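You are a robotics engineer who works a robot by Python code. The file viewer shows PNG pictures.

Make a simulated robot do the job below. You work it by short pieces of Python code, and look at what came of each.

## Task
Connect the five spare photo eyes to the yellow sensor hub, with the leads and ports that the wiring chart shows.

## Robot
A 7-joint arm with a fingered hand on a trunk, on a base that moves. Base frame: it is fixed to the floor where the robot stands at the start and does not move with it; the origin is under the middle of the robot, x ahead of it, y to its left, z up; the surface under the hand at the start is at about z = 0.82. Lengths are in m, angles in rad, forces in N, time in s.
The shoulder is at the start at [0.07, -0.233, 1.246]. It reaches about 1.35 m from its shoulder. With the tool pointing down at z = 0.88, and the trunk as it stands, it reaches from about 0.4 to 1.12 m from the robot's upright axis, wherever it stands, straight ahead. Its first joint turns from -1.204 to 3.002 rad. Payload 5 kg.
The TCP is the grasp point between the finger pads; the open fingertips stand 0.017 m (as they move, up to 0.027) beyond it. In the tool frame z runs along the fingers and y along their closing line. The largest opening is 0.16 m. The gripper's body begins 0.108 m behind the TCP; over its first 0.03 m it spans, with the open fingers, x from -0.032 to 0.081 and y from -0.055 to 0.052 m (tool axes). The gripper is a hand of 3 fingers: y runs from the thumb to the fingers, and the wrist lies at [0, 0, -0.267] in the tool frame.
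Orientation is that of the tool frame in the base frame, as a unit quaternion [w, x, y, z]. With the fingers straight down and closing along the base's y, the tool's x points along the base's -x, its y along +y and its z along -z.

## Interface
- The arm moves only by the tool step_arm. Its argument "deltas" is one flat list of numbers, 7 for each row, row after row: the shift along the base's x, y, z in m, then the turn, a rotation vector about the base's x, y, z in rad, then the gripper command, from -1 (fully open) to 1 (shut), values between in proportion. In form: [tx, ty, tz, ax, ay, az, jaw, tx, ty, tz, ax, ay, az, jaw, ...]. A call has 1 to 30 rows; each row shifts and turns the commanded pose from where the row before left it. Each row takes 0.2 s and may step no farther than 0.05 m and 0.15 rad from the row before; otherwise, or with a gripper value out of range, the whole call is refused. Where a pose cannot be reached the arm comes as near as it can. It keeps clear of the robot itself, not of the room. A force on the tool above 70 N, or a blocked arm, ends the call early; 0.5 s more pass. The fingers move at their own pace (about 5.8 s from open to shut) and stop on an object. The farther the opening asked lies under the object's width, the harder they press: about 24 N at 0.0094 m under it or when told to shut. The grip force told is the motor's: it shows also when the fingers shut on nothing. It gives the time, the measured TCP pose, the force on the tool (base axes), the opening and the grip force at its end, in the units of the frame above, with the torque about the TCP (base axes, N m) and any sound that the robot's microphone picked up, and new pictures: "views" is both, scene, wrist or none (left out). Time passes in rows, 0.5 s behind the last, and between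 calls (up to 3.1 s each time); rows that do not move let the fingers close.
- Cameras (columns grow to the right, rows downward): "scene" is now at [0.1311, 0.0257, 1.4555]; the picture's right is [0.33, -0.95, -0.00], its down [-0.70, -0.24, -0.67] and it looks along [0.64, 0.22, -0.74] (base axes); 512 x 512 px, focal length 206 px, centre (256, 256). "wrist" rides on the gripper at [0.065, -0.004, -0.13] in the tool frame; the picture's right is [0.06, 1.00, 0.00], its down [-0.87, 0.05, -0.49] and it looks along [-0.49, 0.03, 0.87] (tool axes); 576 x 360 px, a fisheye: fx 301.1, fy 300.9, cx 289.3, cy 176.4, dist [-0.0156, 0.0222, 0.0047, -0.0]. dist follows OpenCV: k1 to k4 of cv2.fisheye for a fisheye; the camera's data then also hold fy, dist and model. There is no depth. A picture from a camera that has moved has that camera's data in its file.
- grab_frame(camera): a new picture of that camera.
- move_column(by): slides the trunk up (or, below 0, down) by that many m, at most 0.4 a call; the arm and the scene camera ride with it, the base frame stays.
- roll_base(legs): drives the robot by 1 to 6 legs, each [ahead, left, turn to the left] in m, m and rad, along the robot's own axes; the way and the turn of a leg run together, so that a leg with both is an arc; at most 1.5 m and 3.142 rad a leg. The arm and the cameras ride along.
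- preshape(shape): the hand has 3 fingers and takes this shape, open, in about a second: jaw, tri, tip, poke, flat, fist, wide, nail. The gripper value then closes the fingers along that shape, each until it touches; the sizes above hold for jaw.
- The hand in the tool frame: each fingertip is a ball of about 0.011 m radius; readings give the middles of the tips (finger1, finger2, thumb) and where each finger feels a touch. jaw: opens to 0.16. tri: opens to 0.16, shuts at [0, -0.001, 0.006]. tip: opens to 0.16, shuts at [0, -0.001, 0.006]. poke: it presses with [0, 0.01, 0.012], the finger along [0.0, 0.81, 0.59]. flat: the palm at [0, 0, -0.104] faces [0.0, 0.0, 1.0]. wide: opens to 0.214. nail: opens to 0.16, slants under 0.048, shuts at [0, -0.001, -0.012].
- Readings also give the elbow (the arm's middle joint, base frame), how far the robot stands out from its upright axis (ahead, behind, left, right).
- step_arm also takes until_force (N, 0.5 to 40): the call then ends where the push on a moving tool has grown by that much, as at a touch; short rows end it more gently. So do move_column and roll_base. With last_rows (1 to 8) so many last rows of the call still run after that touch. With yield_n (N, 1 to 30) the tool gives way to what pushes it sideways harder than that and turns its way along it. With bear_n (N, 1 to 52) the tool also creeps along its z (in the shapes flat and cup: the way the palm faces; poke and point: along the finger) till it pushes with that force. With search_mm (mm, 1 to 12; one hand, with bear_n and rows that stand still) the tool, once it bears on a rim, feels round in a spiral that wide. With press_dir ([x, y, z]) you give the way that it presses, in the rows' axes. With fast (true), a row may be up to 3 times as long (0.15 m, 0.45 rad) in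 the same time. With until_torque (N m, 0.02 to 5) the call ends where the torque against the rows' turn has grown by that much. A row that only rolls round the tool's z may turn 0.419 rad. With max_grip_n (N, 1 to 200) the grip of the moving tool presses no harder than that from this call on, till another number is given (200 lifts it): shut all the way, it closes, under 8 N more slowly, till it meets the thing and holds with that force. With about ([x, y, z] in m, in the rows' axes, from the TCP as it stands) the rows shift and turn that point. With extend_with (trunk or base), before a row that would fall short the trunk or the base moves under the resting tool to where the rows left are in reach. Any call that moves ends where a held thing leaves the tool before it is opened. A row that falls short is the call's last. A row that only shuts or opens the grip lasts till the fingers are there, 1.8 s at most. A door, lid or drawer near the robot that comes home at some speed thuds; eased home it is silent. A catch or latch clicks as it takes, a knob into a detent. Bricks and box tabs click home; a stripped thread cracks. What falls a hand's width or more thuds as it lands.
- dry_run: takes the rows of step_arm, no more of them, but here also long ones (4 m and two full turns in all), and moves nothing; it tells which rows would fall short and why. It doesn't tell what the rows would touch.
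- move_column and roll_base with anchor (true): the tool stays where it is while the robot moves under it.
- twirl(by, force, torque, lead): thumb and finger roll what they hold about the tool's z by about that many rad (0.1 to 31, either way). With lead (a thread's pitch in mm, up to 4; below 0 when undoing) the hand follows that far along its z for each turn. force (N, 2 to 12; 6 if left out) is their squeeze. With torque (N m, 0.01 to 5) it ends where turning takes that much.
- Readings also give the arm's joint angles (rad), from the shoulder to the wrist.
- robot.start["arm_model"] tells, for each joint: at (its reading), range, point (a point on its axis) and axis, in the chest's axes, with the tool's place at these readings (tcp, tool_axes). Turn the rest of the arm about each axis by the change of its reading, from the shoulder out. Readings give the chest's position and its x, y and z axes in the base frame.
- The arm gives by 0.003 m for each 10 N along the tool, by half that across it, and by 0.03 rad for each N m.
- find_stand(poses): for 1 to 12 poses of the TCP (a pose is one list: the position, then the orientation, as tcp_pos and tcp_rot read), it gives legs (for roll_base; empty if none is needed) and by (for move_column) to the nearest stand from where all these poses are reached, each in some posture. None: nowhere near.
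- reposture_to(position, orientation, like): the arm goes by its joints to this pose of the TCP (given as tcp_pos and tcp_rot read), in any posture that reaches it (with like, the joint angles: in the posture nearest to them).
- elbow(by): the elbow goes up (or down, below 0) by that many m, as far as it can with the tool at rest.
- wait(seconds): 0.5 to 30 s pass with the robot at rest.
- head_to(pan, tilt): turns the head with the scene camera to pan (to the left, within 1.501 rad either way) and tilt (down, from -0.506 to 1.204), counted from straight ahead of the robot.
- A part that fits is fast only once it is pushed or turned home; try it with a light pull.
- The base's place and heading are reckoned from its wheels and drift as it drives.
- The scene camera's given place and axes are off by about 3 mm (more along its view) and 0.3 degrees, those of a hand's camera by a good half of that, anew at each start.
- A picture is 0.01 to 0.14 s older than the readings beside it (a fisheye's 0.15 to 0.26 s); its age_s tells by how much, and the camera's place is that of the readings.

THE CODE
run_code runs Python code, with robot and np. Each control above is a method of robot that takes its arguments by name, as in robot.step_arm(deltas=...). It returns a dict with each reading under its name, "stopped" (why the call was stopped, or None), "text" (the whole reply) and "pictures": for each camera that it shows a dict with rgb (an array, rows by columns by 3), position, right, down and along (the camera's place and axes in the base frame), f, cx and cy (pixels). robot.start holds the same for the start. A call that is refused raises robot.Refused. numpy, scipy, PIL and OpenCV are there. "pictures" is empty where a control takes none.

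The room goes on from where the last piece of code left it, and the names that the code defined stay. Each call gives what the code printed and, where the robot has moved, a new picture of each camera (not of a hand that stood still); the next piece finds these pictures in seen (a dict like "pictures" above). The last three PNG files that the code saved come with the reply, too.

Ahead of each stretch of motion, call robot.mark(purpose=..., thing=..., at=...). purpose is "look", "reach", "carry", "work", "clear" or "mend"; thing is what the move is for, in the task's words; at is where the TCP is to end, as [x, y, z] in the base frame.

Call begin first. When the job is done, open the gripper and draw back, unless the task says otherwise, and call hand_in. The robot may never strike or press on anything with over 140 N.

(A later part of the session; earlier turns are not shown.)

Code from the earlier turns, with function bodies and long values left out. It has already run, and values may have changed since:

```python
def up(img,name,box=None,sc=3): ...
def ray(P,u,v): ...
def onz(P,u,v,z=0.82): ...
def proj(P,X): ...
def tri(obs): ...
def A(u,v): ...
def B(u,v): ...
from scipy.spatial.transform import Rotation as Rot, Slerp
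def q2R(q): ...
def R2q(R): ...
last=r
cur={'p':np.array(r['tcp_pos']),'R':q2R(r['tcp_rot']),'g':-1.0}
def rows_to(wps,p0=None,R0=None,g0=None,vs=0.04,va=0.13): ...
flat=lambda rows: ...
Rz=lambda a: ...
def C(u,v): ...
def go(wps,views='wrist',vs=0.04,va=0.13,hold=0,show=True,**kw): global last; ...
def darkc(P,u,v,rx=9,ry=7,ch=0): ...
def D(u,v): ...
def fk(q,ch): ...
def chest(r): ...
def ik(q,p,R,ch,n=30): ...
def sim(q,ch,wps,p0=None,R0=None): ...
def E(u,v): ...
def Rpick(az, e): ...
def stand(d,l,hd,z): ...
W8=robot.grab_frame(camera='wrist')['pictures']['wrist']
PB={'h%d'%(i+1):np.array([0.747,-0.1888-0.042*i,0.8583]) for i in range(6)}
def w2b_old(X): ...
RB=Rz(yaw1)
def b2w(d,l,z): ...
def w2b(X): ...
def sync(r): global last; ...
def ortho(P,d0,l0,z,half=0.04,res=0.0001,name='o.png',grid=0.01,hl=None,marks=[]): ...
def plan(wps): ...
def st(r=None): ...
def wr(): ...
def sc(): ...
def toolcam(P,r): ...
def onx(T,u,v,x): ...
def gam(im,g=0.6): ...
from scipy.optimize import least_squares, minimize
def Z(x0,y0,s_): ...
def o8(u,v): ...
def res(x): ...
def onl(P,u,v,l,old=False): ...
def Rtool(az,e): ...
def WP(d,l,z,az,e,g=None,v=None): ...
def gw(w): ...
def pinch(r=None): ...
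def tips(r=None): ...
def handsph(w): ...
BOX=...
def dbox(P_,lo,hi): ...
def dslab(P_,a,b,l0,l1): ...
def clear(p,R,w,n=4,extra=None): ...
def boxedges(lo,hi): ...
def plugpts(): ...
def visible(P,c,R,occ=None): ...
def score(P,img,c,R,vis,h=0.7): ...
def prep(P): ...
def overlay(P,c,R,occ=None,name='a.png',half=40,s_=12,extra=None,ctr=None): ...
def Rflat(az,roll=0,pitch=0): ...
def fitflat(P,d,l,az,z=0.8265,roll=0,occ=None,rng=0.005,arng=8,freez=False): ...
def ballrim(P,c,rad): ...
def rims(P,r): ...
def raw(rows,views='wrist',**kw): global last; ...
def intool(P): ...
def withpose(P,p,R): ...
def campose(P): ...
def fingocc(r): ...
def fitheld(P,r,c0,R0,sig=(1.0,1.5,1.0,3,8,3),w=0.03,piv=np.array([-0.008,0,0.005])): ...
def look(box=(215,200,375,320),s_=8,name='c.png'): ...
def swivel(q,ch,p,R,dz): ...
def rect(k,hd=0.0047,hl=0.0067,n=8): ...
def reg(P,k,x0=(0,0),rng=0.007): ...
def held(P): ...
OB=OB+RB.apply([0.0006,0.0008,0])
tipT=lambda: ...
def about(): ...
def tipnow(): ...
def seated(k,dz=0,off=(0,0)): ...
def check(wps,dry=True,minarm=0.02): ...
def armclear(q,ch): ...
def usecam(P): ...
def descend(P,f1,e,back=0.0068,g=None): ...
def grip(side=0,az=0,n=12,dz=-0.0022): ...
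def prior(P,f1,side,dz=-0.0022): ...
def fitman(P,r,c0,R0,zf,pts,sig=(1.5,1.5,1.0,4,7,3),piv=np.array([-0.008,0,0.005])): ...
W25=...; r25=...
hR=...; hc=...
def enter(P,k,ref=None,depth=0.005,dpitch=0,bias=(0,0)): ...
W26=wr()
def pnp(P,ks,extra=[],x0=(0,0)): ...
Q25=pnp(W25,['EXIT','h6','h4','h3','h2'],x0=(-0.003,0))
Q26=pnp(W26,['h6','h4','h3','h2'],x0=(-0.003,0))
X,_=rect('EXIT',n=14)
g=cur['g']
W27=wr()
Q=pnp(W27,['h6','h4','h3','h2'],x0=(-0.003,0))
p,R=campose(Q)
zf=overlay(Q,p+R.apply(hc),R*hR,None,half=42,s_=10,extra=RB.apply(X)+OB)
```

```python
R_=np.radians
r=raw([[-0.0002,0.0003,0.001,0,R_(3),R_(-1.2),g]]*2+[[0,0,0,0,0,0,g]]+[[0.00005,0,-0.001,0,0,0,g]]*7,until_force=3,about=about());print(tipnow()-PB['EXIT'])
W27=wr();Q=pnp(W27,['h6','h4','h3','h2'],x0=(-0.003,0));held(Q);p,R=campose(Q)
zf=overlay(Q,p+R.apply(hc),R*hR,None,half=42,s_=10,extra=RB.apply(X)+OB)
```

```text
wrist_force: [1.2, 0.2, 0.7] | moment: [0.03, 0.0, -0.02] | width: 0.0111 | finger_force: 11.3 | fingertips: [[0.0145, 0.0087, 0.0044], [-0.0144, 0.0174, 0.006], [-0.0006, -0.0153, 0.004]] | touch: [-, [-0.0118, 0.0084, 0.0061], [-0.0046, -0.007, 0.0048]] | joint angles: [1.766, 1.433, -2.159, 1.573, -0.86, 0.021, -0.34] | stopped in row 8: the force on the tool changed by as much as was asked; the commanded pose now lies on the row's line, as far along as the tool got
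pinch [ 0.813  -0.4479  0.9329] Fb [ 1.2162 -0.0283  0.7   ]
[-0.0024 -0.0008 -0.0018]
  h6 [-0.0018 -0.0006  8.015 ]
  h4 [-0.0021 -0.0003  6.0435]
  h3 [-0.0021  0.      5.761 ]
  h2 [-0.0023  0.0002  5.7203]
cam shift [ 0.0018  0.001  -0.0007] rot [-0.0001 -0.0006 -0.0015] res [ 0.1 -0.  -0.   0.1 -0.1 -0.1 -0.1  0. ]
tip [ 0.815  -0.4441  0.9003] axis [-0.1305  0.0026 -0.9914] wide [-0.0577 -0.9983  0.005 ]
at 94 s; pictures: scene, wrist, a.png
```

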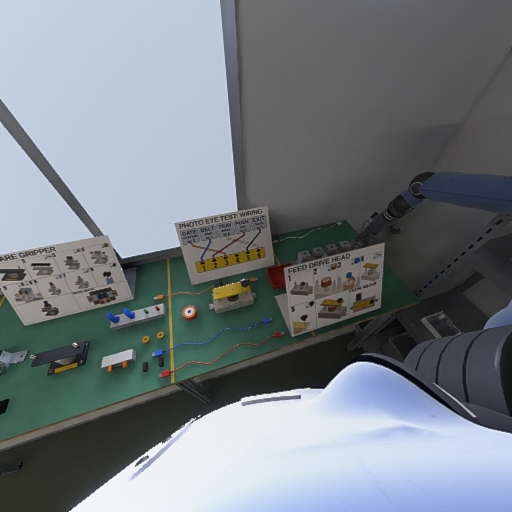

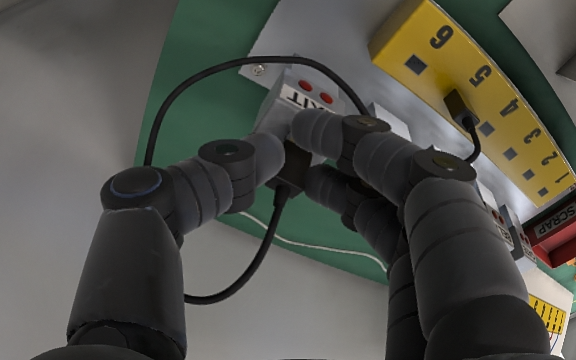

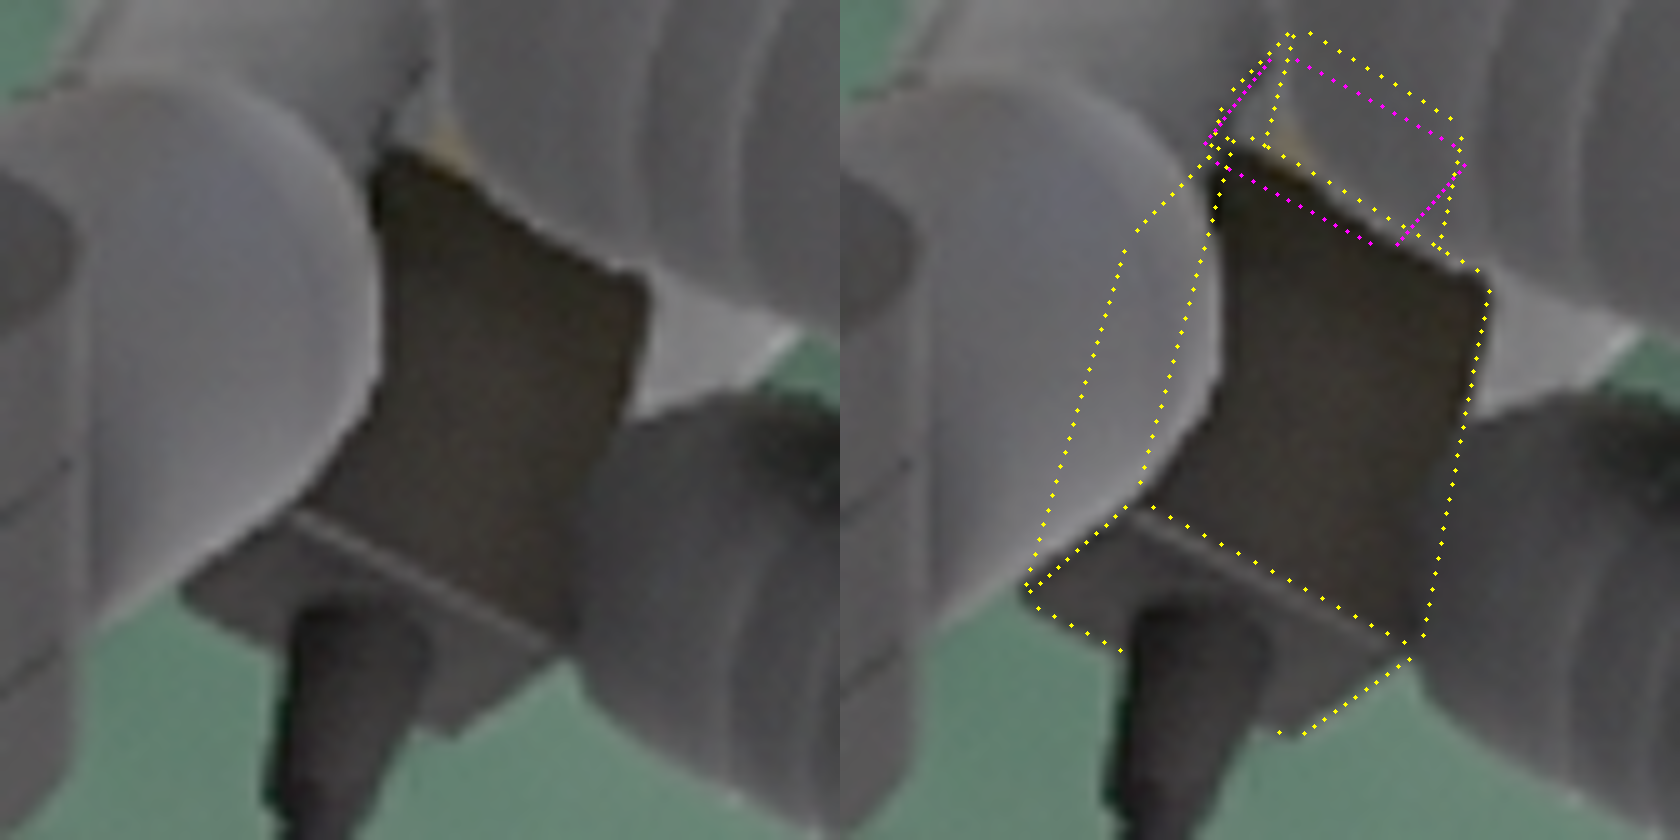

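```python
r=raw([[0,0,-0.001,0,0,0,g]]*6+[[0,0,0,0,0,0,g]]*2,until_force=6);print(tipnow()-PB['EXIT'])
W27=wr();Q=pnp(W27,['h6','h4','h3','h2'],x0=(-0.003,0));held(Q);p,R=campose(Q)
zf=overlay(Q,p+R.apply(hc),R*hR,None,half=42,s_=10,extra=RB.apply(X)+OB)
```

```text
wrist_force: [0.1, -0.2, 1.8] | moment: [0.0, -0.01, 0.04] | width: 0.0112 | finger_force: 10.9 | fingertips: [[0.0145, 0.0087, 0.0044], [-0.0144, 0.0174, 0.006], [-0.0006, -0.0153, 0.004]] | touch: [-, [-0.0119, 0.0087, 0.0062], [-0.0039, -0.0072, 0.0043]] | joint angles: [1.763, 1.433, -2.157, 1.574, -0.86, 0.019, -0.339] | stopped in row 5: the force on the tool changed by as much as was asked; the commanded pose now lies on the row's line, as far along as the tool got
pinch [ 0.8115 -0.4483  0.9322] Fb [ 0.0608 -0.2152  1.8   ]
[-0.0039 -0.0012 -0.0025]
  h6 [-0.002  -0.0014  8.1081]
  h4 [-0.0025 -0.0015  6.1356]
  h3 [-0.0025 -0.0016  5.8107]
  h2 [-0.0027 -0.0017  5.8244]
cam shift [0.0017 0.0012 0.0002] rot [ 0.0006 -0.0005 -0.0025] res [ 0.2 -0.1 -0.1  0.1 -0.1  0.1 -0.1  0.1]
tip [ 0.8153 -0.4433  0.8997] axis [-0.1294  0.0031 -0.9916] wide [-0.0572 -0.9984  0.0044]
at 96 s; pictures: scene, wrist, a.png
```

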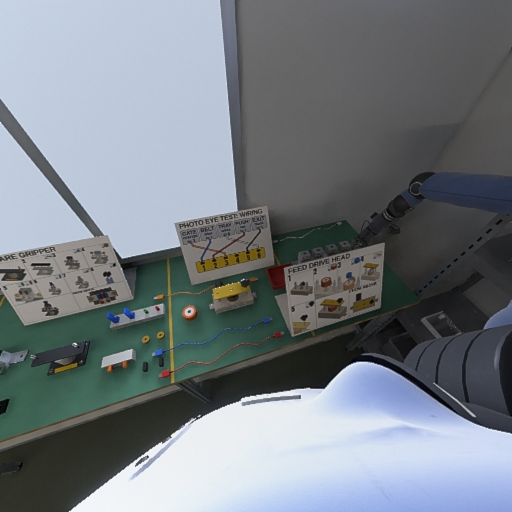

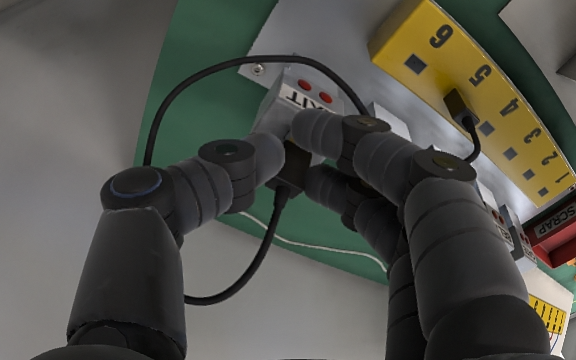

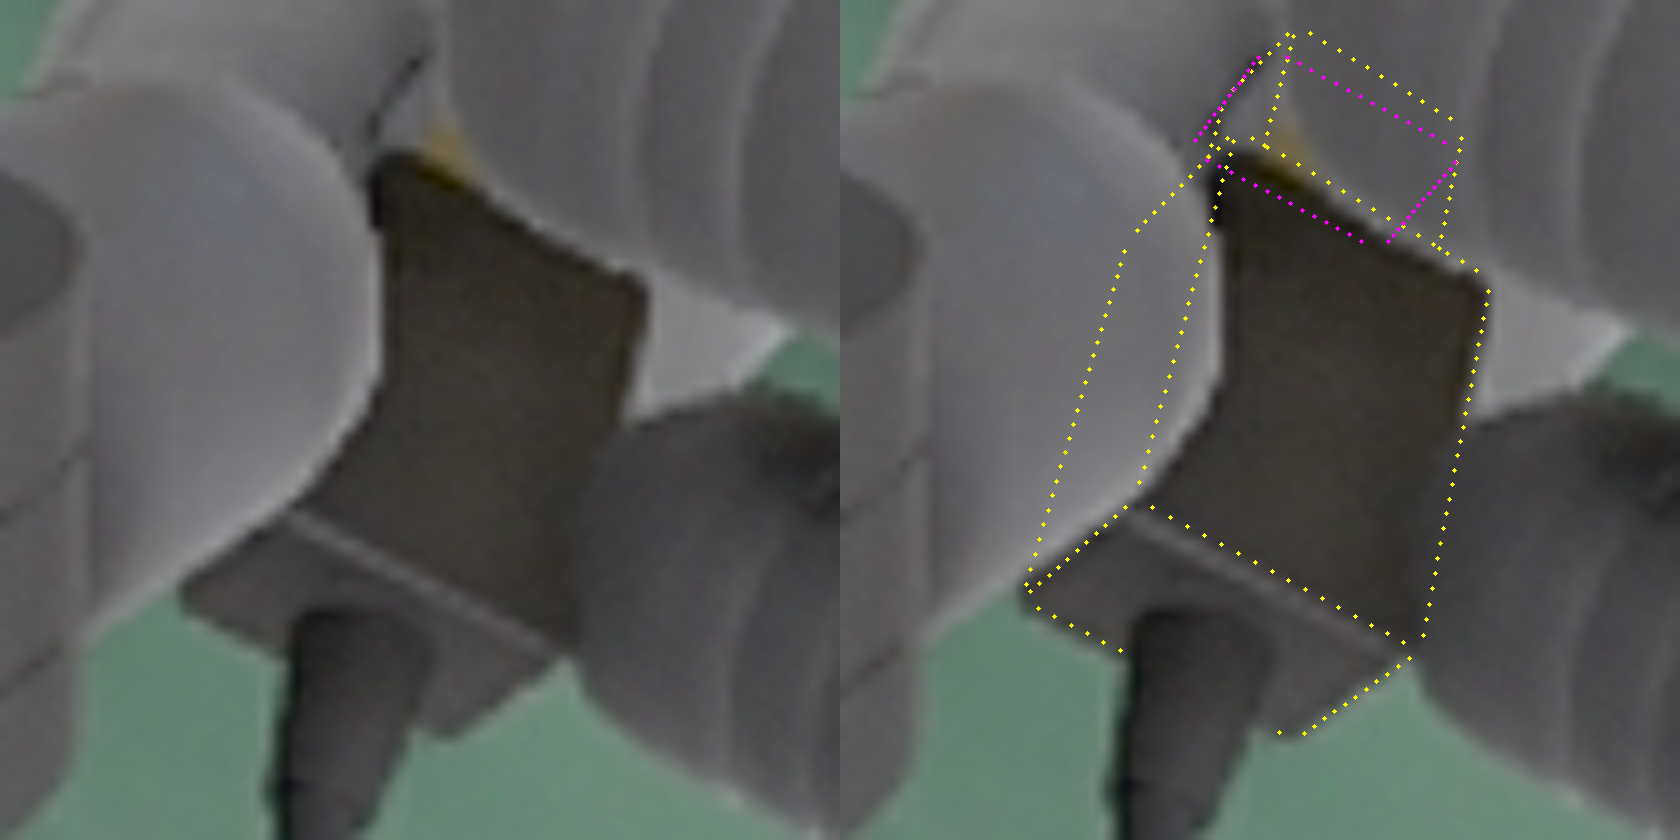

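```python
dn=[0,0,-1]
rows=[[-0.0004,0,0,0,R_(-0.7),R_(0.3),g]]*2+[[0.0004,0,0,0,R_(-0.6),R_(0.2),g]]*4+[[-0.0004,-0.0003,0,0,0,0,g]]*2+[[0,0.0003,0,0,0,0,g]]*2+[[0,0,0,0,0,0,g]]*2
r=raw(rows,bear_n=3,press_dir=dn,about=about());print(tipnow()-PB['EXIT'])
W27=wr();Q=pnp(W27,['h6','h4','h3','h2'],x0=(-0.003,0));held(Q);p,R=campose(Q)
zf=overlay(Q,p+R.apply(hc),R*hR,None,half=42,s_=10,extra=RB.apply(X)+OB)
```

```text
wrist_force: [-0.2, 0.5, 2.7] | mean force: [-0.15, -0.12, 2.38] | moment: [0.01, -0.04, -0.01] | width: 0.0112 | finger_force: 10.9 | fingertips: [[0.0145, 0.0087, 0.0044], [-0.0144, 0.0174, 0.006], [-0.0006, -0.0153, 0.004]] | touch: [-, [-0.0119, 0.0096, 0.0064], [-0.0044, -0.0067, 0.0045]] | joint angles: [1.749, 1.473, -2.15, 1.602, -0.789, 0.005, -0.384]
pinch [ 0.8105 -0.4477  0.9329] Fb [-0.1028  0.5286  2.7   ]
[-0.0029 -0.0006 -0.0017]
  h6 [-0.0022 -0.0012  7.1991]
  h4 [-0.0025 -0.0015  5.309 ]
  h3 [-0.0027 -0.0018  4.9221]
  h2 [-0.0027 -0.0018  5.0532]
cam shift [0.0018 0.0009 0.0005] rot [ 0.0007 -0.0005 -0.002 ] res [ 0.1 -0.1 -0.1  0.  -0.1  0.1 -0.1  0. ]
tip [ 0.8144 -0.4439  0.9003] axis [-0.0646  0.0001 -0.9979] wide [-0.0311 -0.9995  0.002 ]
at 98 s; pictures: scene, wrist, a.png
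```

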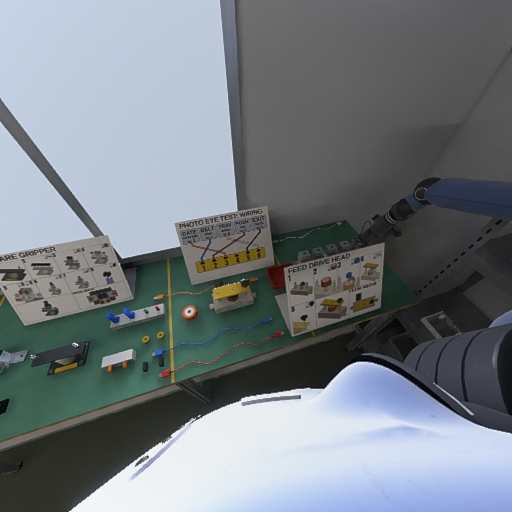

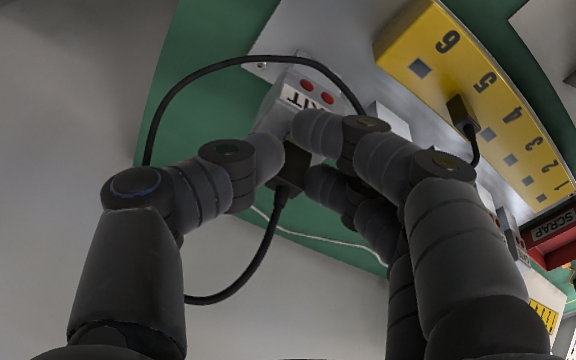

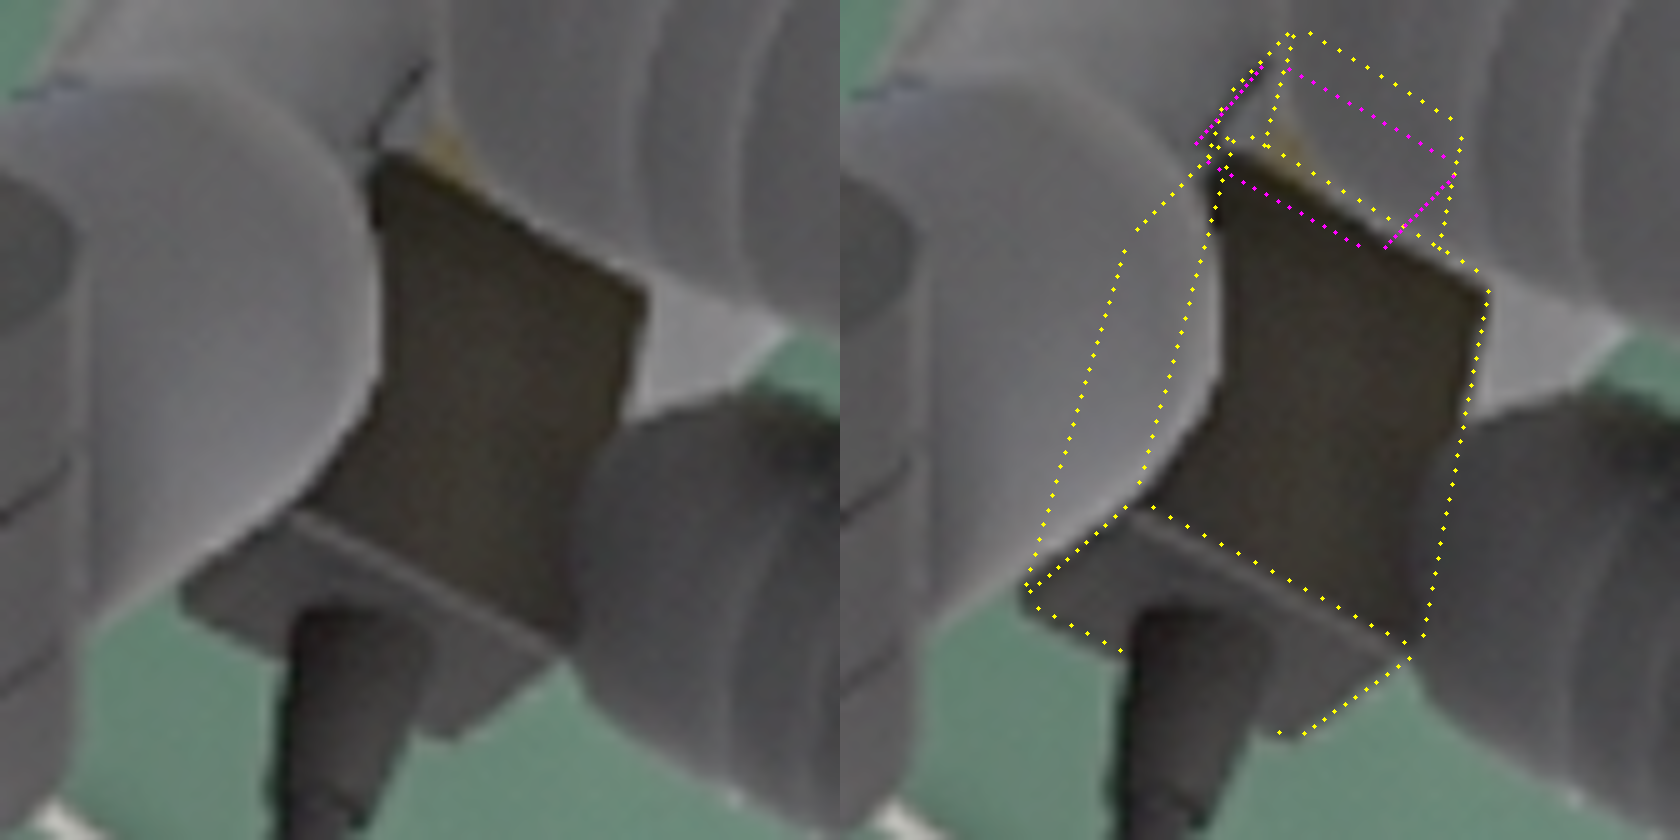

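```python
rows=[[0.0004,0,0,0,0,0,g]]*7+[[0,0,0,0,0,0,g]]*3
r=raw(rows,bear_n=3,press_dir=dn,about=about());print(tipnow()-PB['EXIT'])
W27=wr();Q=pnp(W27,['h6','h4','h3','h2'],x0=(-0.003,0));held(Q);p,R=campose(Q)
zf=overlay(Q,p+R.apply(hc),R*hR,None,half=42,s_=10,extra=RB.apply(X)+OB)
```

```text
wrist_force: [-0.5, -0.2, 2.0] | mean force: [-0.38, -0.14, 2.7] | moment: [-0.02, -0.03, 0.02] | width: 0.0112 | finger_force: 10.5 | fingertips: [[0.0145, 0.0087, 0.0044], [-0.0144, 0.0174, 0.006], [-0.0006, -0.0153, 0.004]] | touch: [-, [-0.0119, 0.0087, 0.0064], [-0.0042, -0.0068, 0.0047]] | joint angles: [1.747, 1.47, -2.149, 1.599, -0.789, 0.007, -0.382]
pinch [ 0.8131 -0.4469  0.9317] Fb [-0.5286 -0.1028  2.    ]
[-0.0004  0.0002 -0.003 ]
  h6 [-0.0014 -0.0019  7.4352]
  h4 [-0.0018 -0.0022  5.4831]
  h3 [-0.0019 -0.0025  5.0799]
  h2 [-0.0022 -0.0027  5.2204]
cam shift [0.0011 0.0014 0.0006] rot [ 0.0009 -0.0002 -0.0022] res [ 0.2 -0.1 -0.  -0.  -0.   0.1 -0.2  0.1]
tip [ 0.8172 -0.4432  0.9   ] axis [-0.0645  0.     -0.9979] wide [-0.0306 -0.9995  0.0019]
at 100 s; pictures: scene, wrist, a.png
```

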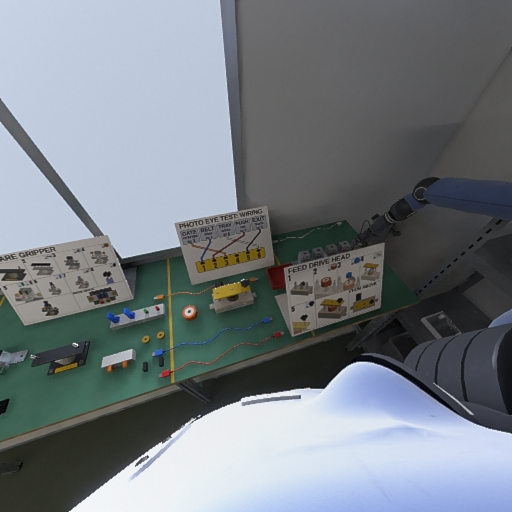

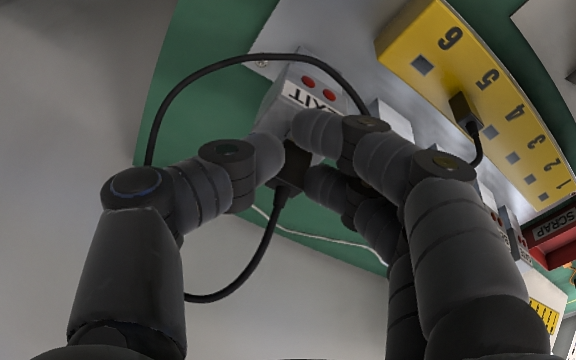

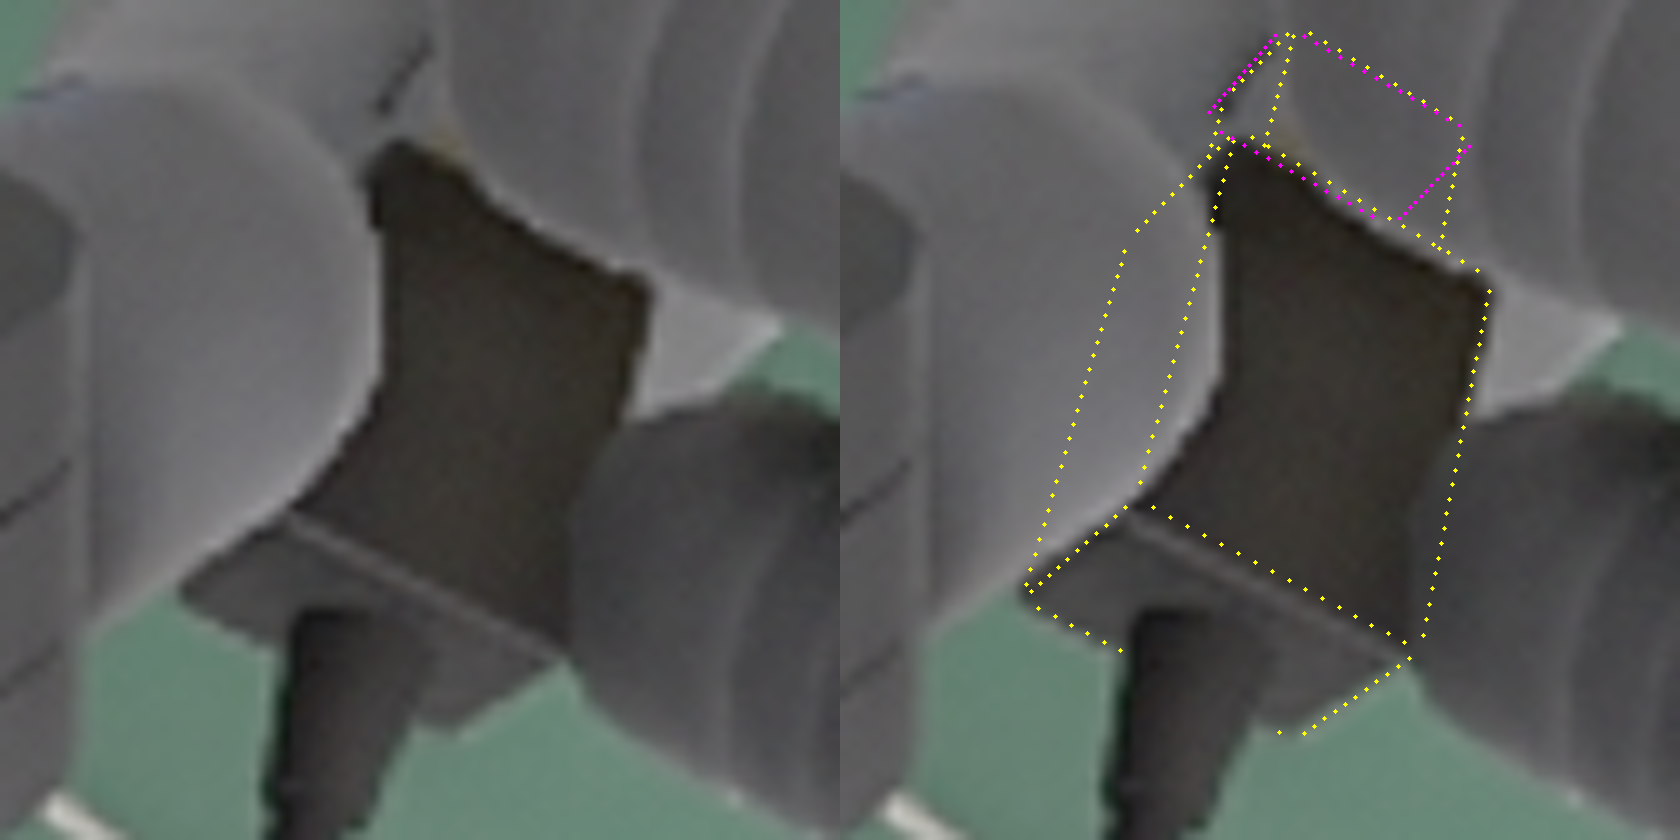

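```python
rows=[[0,0,0,0,0,0,g]]*2+[[0,-0.0003,0,0,0,0,g]]*4+[[0,0,0,0,0,0,g]]*3
r=raw(rows,bear_n=5,press_dir=dn,about=about());print(tipnow()-PB['EXIT'])
W27=wr();Q=pnp(W27,['h6','h4','h3','h2'],x0=(-0.003,0));held(Q);p,R=campose(Q)
zf=overlay(Q,p+R.apply(hc),R*hR,None,half=42,s_=10,extra=RB.apply(X)+OB)
```

```text
wrist_force: [0.0, -1.0, 4.4] | mean force: [-0.44, 0.24, 4.1] | moment: [0.05, -0.04, -0.04] | width: 0.0093 | finger_force: 11.0 | fingertips: [[0.0145, 0.0087, 0.0044], [-0.0144, 0.0174, 0.006], [-0.0006, -0.0153, 0.004]] | touch: [-, [-0.013, 0.0105, 0.0057], [-0.0057, -0.0058, 0.0053]] | joint angles: [1.738, 1.464, -2.15, 1.592, -0.777, 0.01, -0.384]
pinch [ 0.8133 -0.4487  0.9281] Fb [-0.1873 -0.9823  4.4   ]
[-0.0001 -0.0015 -0.0065]
  h6 [-0.001  -0.0002  7.2244]
  h4 [-0.0014  0.0004  5.1221]
  h3 [-0.0015  0.0004  5.0147]
  h2 [-0.0016  0.0009  5.1963]
cam shift [ 0.001   0.0008 -0.0009] rot [-0.     -0.0003 -0.0023] res [ 0.2 -0.1 -0.1 -0.  -0.   0.1 -0.2  0. ]
tip [ 0.818  -0.4445  0.8965] axis [-0.0645  0.0011 -0.9979] wide [-0.0303 -0.9995  0.0009]
at 102 s; pictures: scene, wrist, a.png
```

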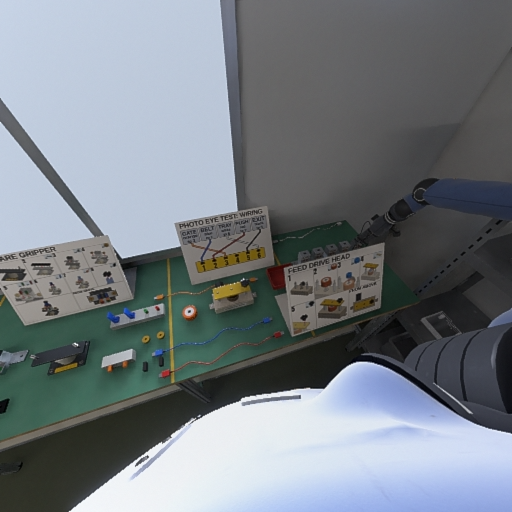

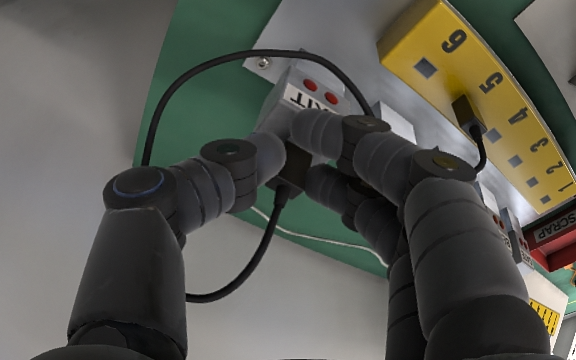

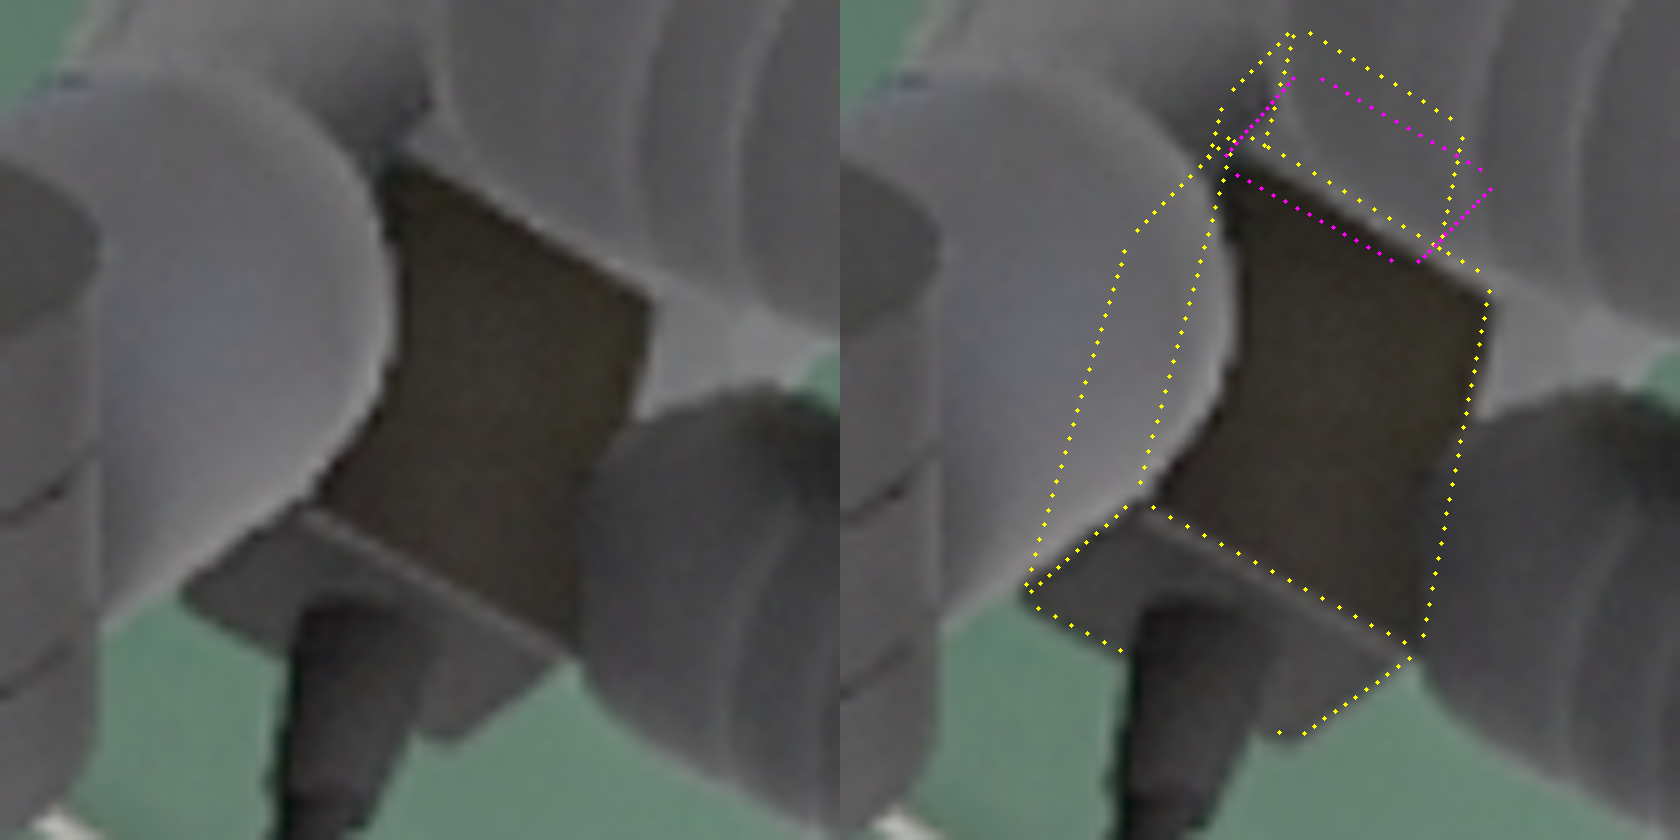

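```python
rows=[[-0.0005,0.0002,-0.001,0,0,0,g]]*4+[[0,0,-0.001,0,0,0,g]]*8+[[0,0,0,0,0,0,g]]*2
r=raw(rows,until_force=12);print(tipnow()-PB['EXIT'])
W27=wr();Q=pnp(W27,['h6','h4','h3','h2'],x0=(-0.003,0));held(Q)
zf=overlay(Q,*seated('EXIT'),None,half=42,s_=10)
```

```text
wrist_force: [-1.5, -2.3, 9.1] | mean force: [-1.01, -0.91, 9.08] | moment: [0.04, -0.08, -0.01] | width: 0.0093 | finger_force: 10.7 | fingertips: [[0.0145, 0.0087, 0.0044], [-0.0144, 0.0174, 0.006], [-0.0006, -0.0153, 0.004]] | touch: [-, [-0.0114, 0.0099, 0.0062], [-0.0041, -0.0072, 0.0053]] | joint angles: [1.717, 1.463, -2.152, 1.59, -0.752, 0.009, -0.382] | heard: snap
pinch [ 0.8108 -0.4472  0.9183] Fb [-1.9043 -1.9783  9.1   ]
[-0.0025  0.     -0.0163]
  h6 [-0.0012 -0.0014  6.8773]
  h4 [-0.0018 -0.0011  4.1461]
  h3 [-0.0018 -0.0008  4.784 ]
  h2 [-0.002  -0.0006  5.2199]
cam shift [ 0.0012  0.0018 -0.0007] rot [ 0.0002 -0.0002 -0.0027] res [ 0.2 -0.1 -0.2  0.1 -0.2  0. ]
tip [ 0.816  -0.4434  0.8867] axis [-0.0608  0.0008 -0.9982] wide [-0.0307 -0.9995  0.0011]
at 105 s; pictures: scene, wrist, a.png
```

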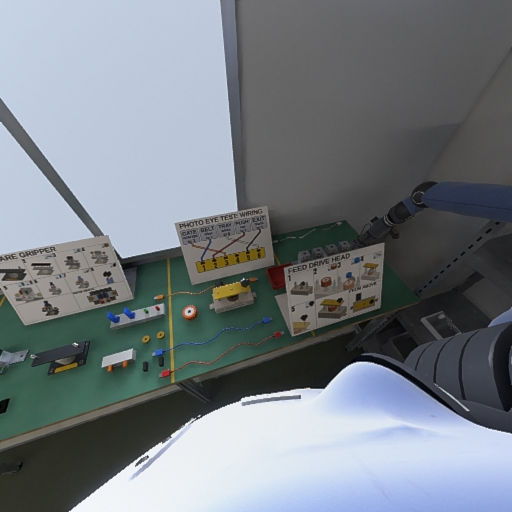

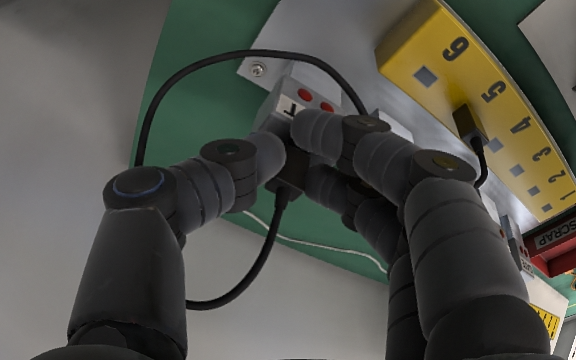

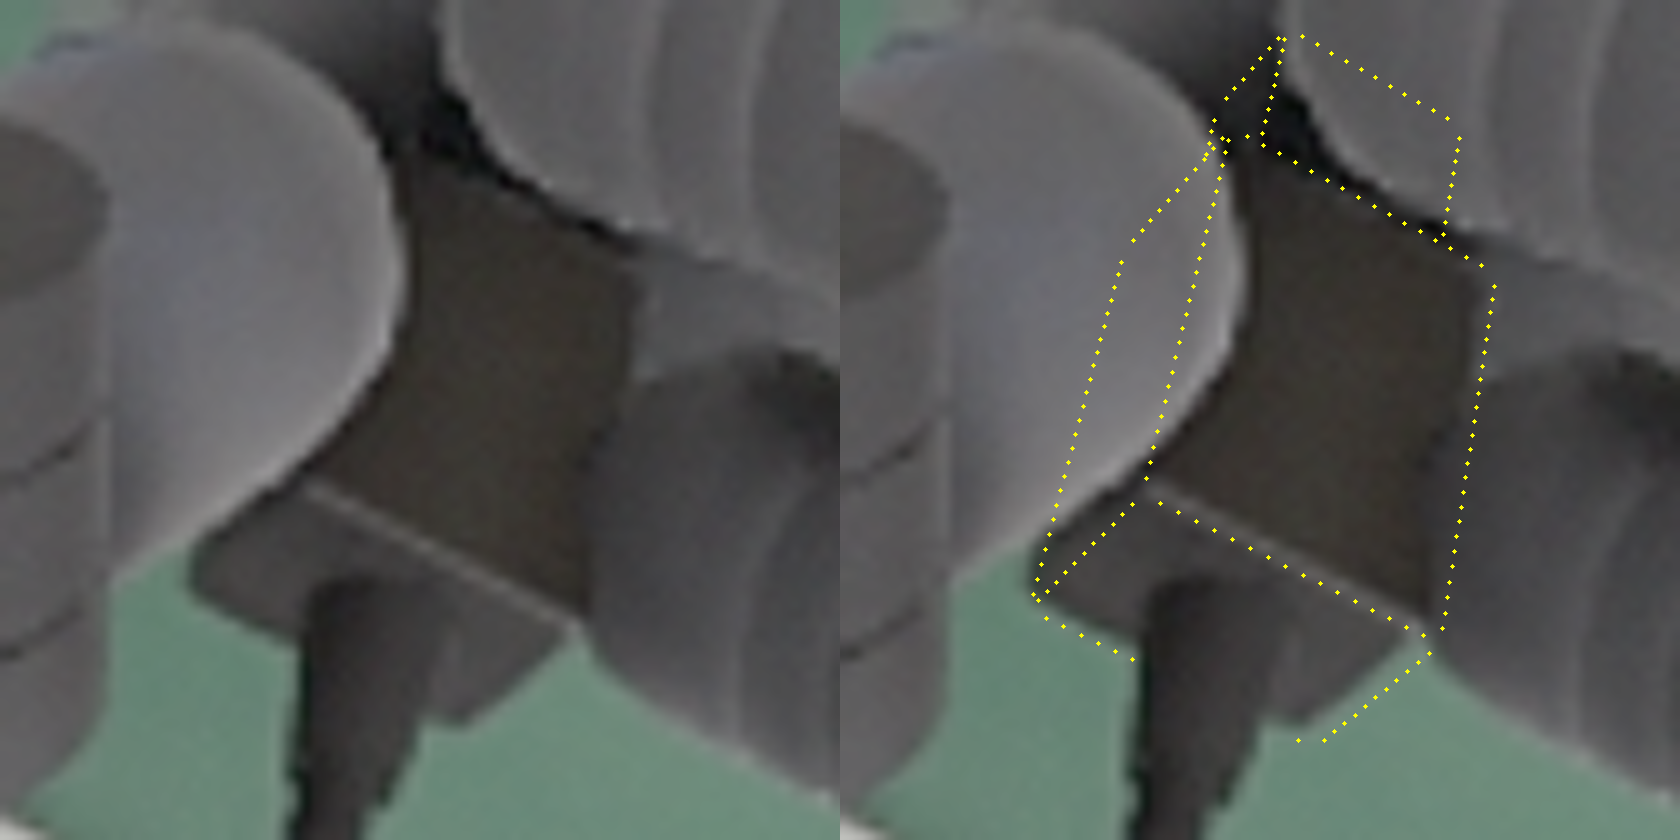

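```python
def pull(up_=0.006,side=(0,0)):
    g=cur['g'];n=6
    return raw([[side[0]/n,side[1]/n,up_/n,0,0,0,g]]*n+[[0,0,0,0,0,0,g]]*3)
def release(thing,w=0.026,side=0,rise=(0,0,0.012),n=3):
    robot.mark(purpose="clear", thing=thing, at=list(cur['p']+RB.apply(rise)*n))
    g=gw(w)
    return raw([[0,side,-0.001,0,0,0,g],[0,0,0,0,0,0,g],[0,0,0,0,0,0,g]]+[list(rise)+[0,0,0,g]]*n,max_grip_n=11)
r=pull(0.0062,(-0.0005,-0.0005))
if r['mean force'][2]<-1.5:
    r=release("black lead's plug in EXIT",rise=(-0.002,0,0.015),n=4)
    W28=wr();Q=pnp(W28,['h6','h4','h3','TRAY'],x0=(-0.002,0));overlay(Q,*seated('EXIT'),half=42,s_=9);up(gam(W28['rgb']),'b.png',None,2.5)
```

```text
wrist_force: [-0.6, 1.9, -1.9] | mean force: [0.68, 2.75, -2.25] | moment: [0.02, 0.03, 0.02] | width: 0.0105 | finger_force: 10.9 | fingertips: [[0.0145, 0.0087, 0.0044], [-0.015, 0.0185, 0.0054], [0.0002, -0.0145, 0.0038]] | touch: [-, [-0.0132, 0.0101, 0.0067], [-0.0046, -0.006, 0.0037]] | joint angles: [1.721, 1.464, -2.149, 1.592, -0.763, 0.01, -0.384]
pinch [ 0.8112 -0.4475  0.9199] Fb [-0.2335  1.9788 -1.9   ]
wrist_force: [0.4, -0.1, -0.4] | moment: [0.01, -0.03, -0.01] | width: 0.0265 | finger_force: 0.0 | fingertips: [[0.0149, 0.022, 0.0064], [-0.015, 0.0242, 0.0057], [0.0002, -0.0241, 0.0045]] | joint angles: [1.78, 1.522, -2.063, 1.648, -0.909, -0.009, -0.394]
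pinch [ 0.8006 -0.4481  0.9779] Fb [ 0.3742 -0.1732 -0.4   ]
  h6 [-0.003  -0.0001  7.4307]
  h4 [-0.0034  0.001   5.1509]
  h3 [-0.0035  0.0017  5.0356]
  TRAY [ 0.0027 -0.0061  1.7885]
cam shift [ 0.0032  0.001  -0.002 ] rot [-0.0006 -0.0012 -0.0019] res [ 0.3  0.1 -0.1  0.  -0.3 -0.1]
at 109 s; pictures: scene, wrist, a.png, b.png
```

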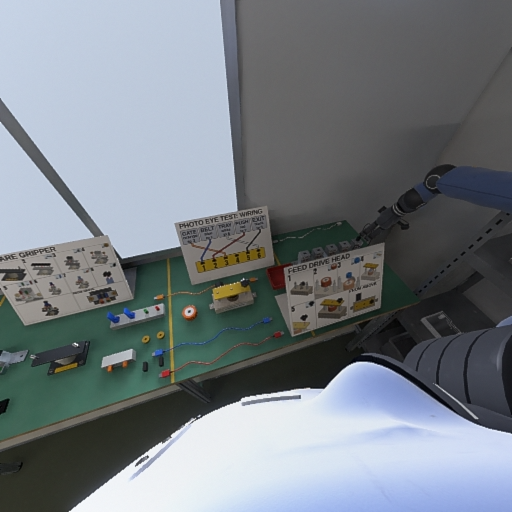

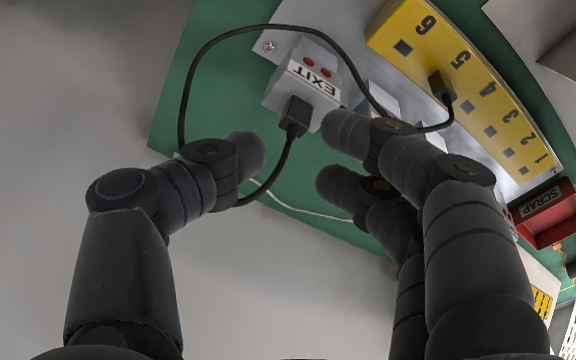

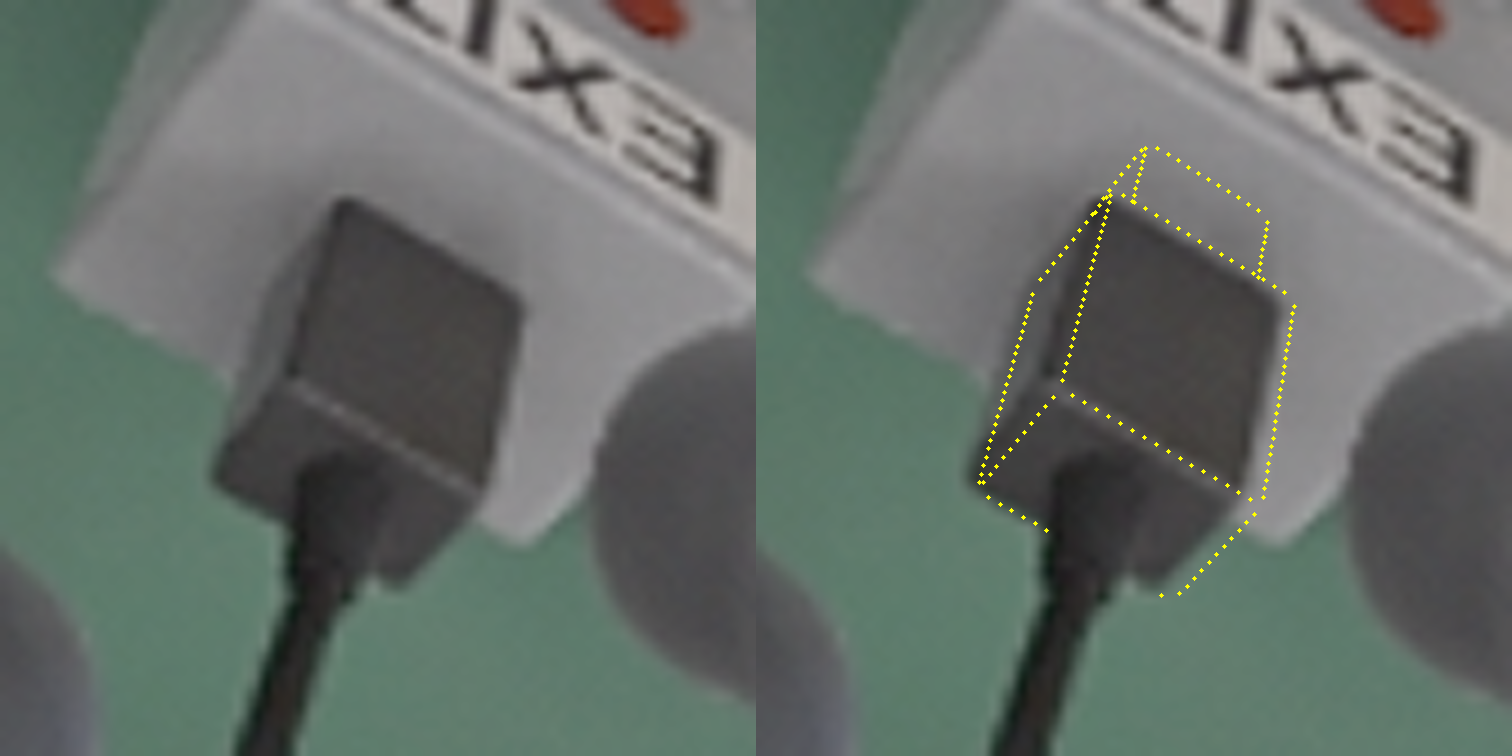

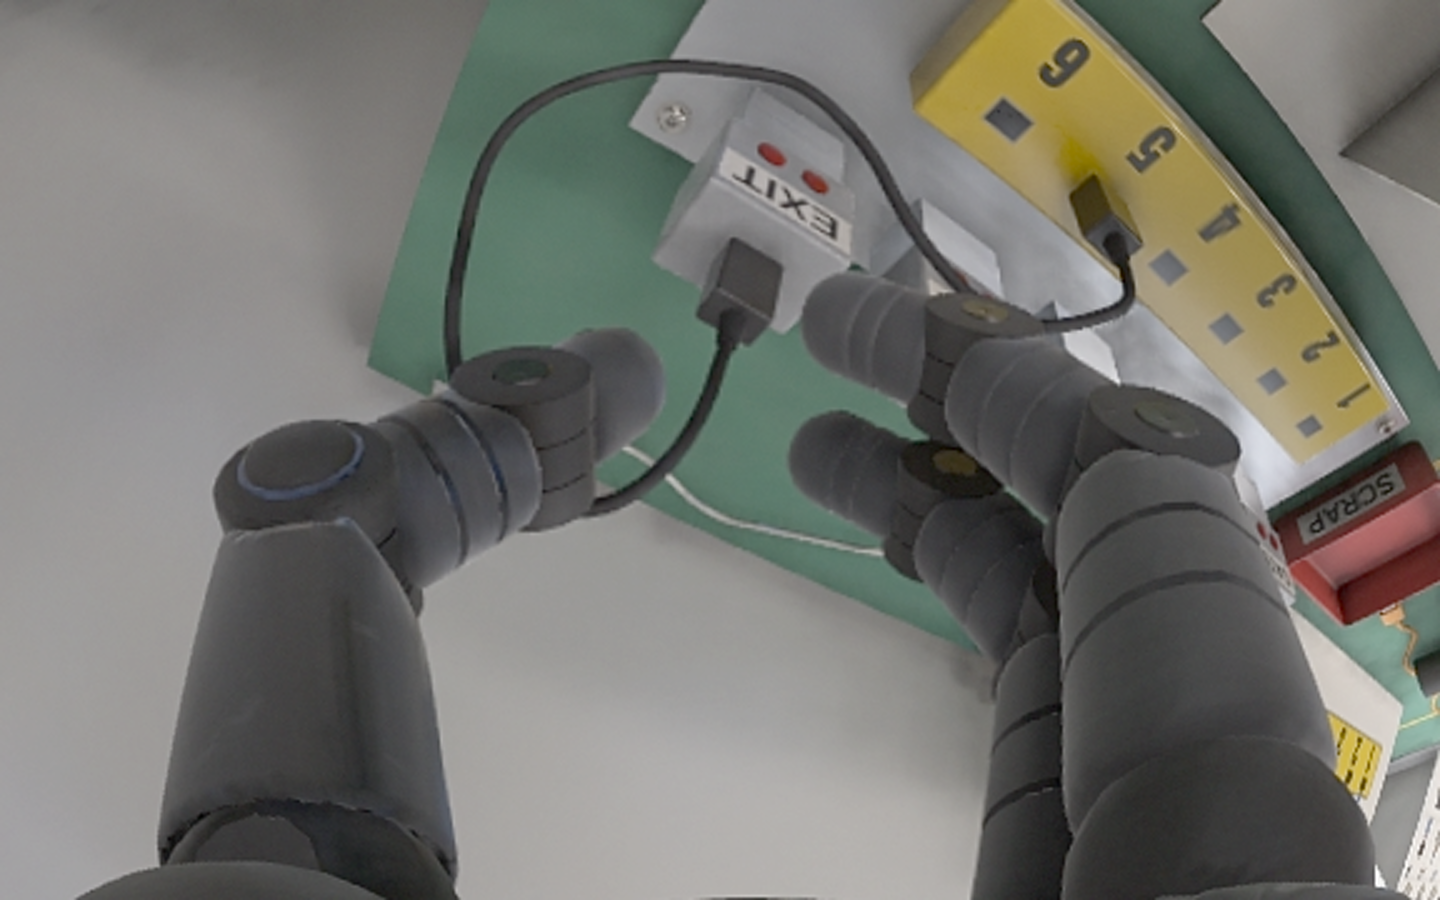

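```python
for k in PB: PB[k][2]-=0.0015
BOX['plugEXIT']=((0.81,-0.453,0.9),(0.823,-0.435,0.94));BOX['plugh5']=((0.741,-0.366,0.85),(0.753,-0.348,0.884))
BOX['winframe']=((1.06,0.02,0.85),(1.2,1.8,3))
f1=fitflat(W8,0.999,-0.062,90,z=0.8255);print(f1)
wps=[WP(0.80,-0.44,1.06,180,105,gw(0.024),0.03),WP(0.90,-0.24,1.06,135,70),WP(0.975,-0.10,0.95,90,32,None,0.03),WP(0.992,-0.082,0.865,89,22,None,0.015)]
print(check(wps+[WP(0.999,-0.07,0.834,89,22)]))
```

```text
[ 0.9997 -0.0652  0.8255 93.0616  6.9366]
clear [(0.0005, 'table', 0), (0.012, 'wall', 21), (0.0562, 'plugEXIT', 10), (0.0698, 'board', 41), (0.0717, 'rack', 42), (0.0778, 'chart', 10)] ik 0.0 [ 1.15  0.6  -1.81  0.49 -0.93  1.41  1.28]
every row is in reach
True
at 109 s; pictures: scene, wrist
```

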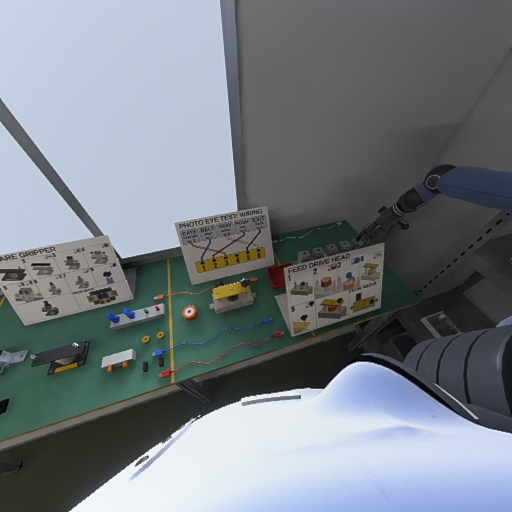

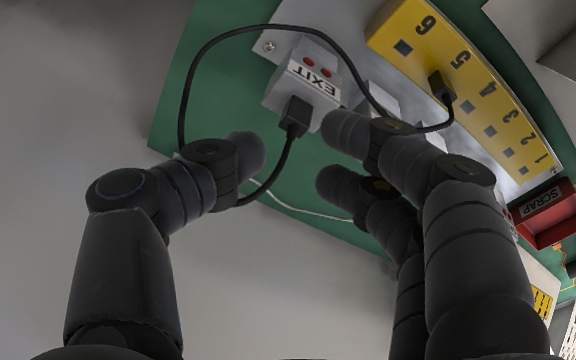

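```python
robot.mark(purpose="reach", thing="white lead's plug", at=list(b2w(0.998,-0.07,0.842)))
wps[-1]=WP(0.990,-0.082,0.862,90,22,None,0.015)
r=go(wps,hold=1);st()
W29=wr();r29=last;P29=look((225,170,385,290));up(gam(W29['rgb']),'b.png',None,2.5)
f1=fitflat(W29,0.999,-0.064,92,z=0.8255);print(f1);overlay(W29,b2w(*f1[:3]),Rflat(f1[3]),half=40,s_=10)
```

```text
stop: None | tcp [0.9973 0.1075 0.8752] err [ 0.0039 -0.0015  0.0039] rerr [-0.0014  0.0055  0.0058] F [0.2, 0.2, -0.2] M [0.0, 0.0, 0.03] w 0.024 ff 0.1 q [1.197, 0.695, -1.798, 0.641, -0.944, 1.365, 1.297]
    ['fingertips: [[0.0141, 0.0216, 0.0065], [-0.0155, 0.0233, 0.0067], [-0.0001, -0.024, 0.005]]', 'elbow: [0.6492, -0.1195, 1.2741]', "joints allow a turn about the tool's z of: [2.094, -6.283]"]
bench tcp [ 0.992  -0.0864  0.8752] elbow [ 0.6075 -0.2442  1.2741] chest z 1.4458
[ 0.9993 -0.0629  0.8255 94.0924  7.3689]
at 115 s; pictures: scene, wrist, c.png, b.png, a.png
```

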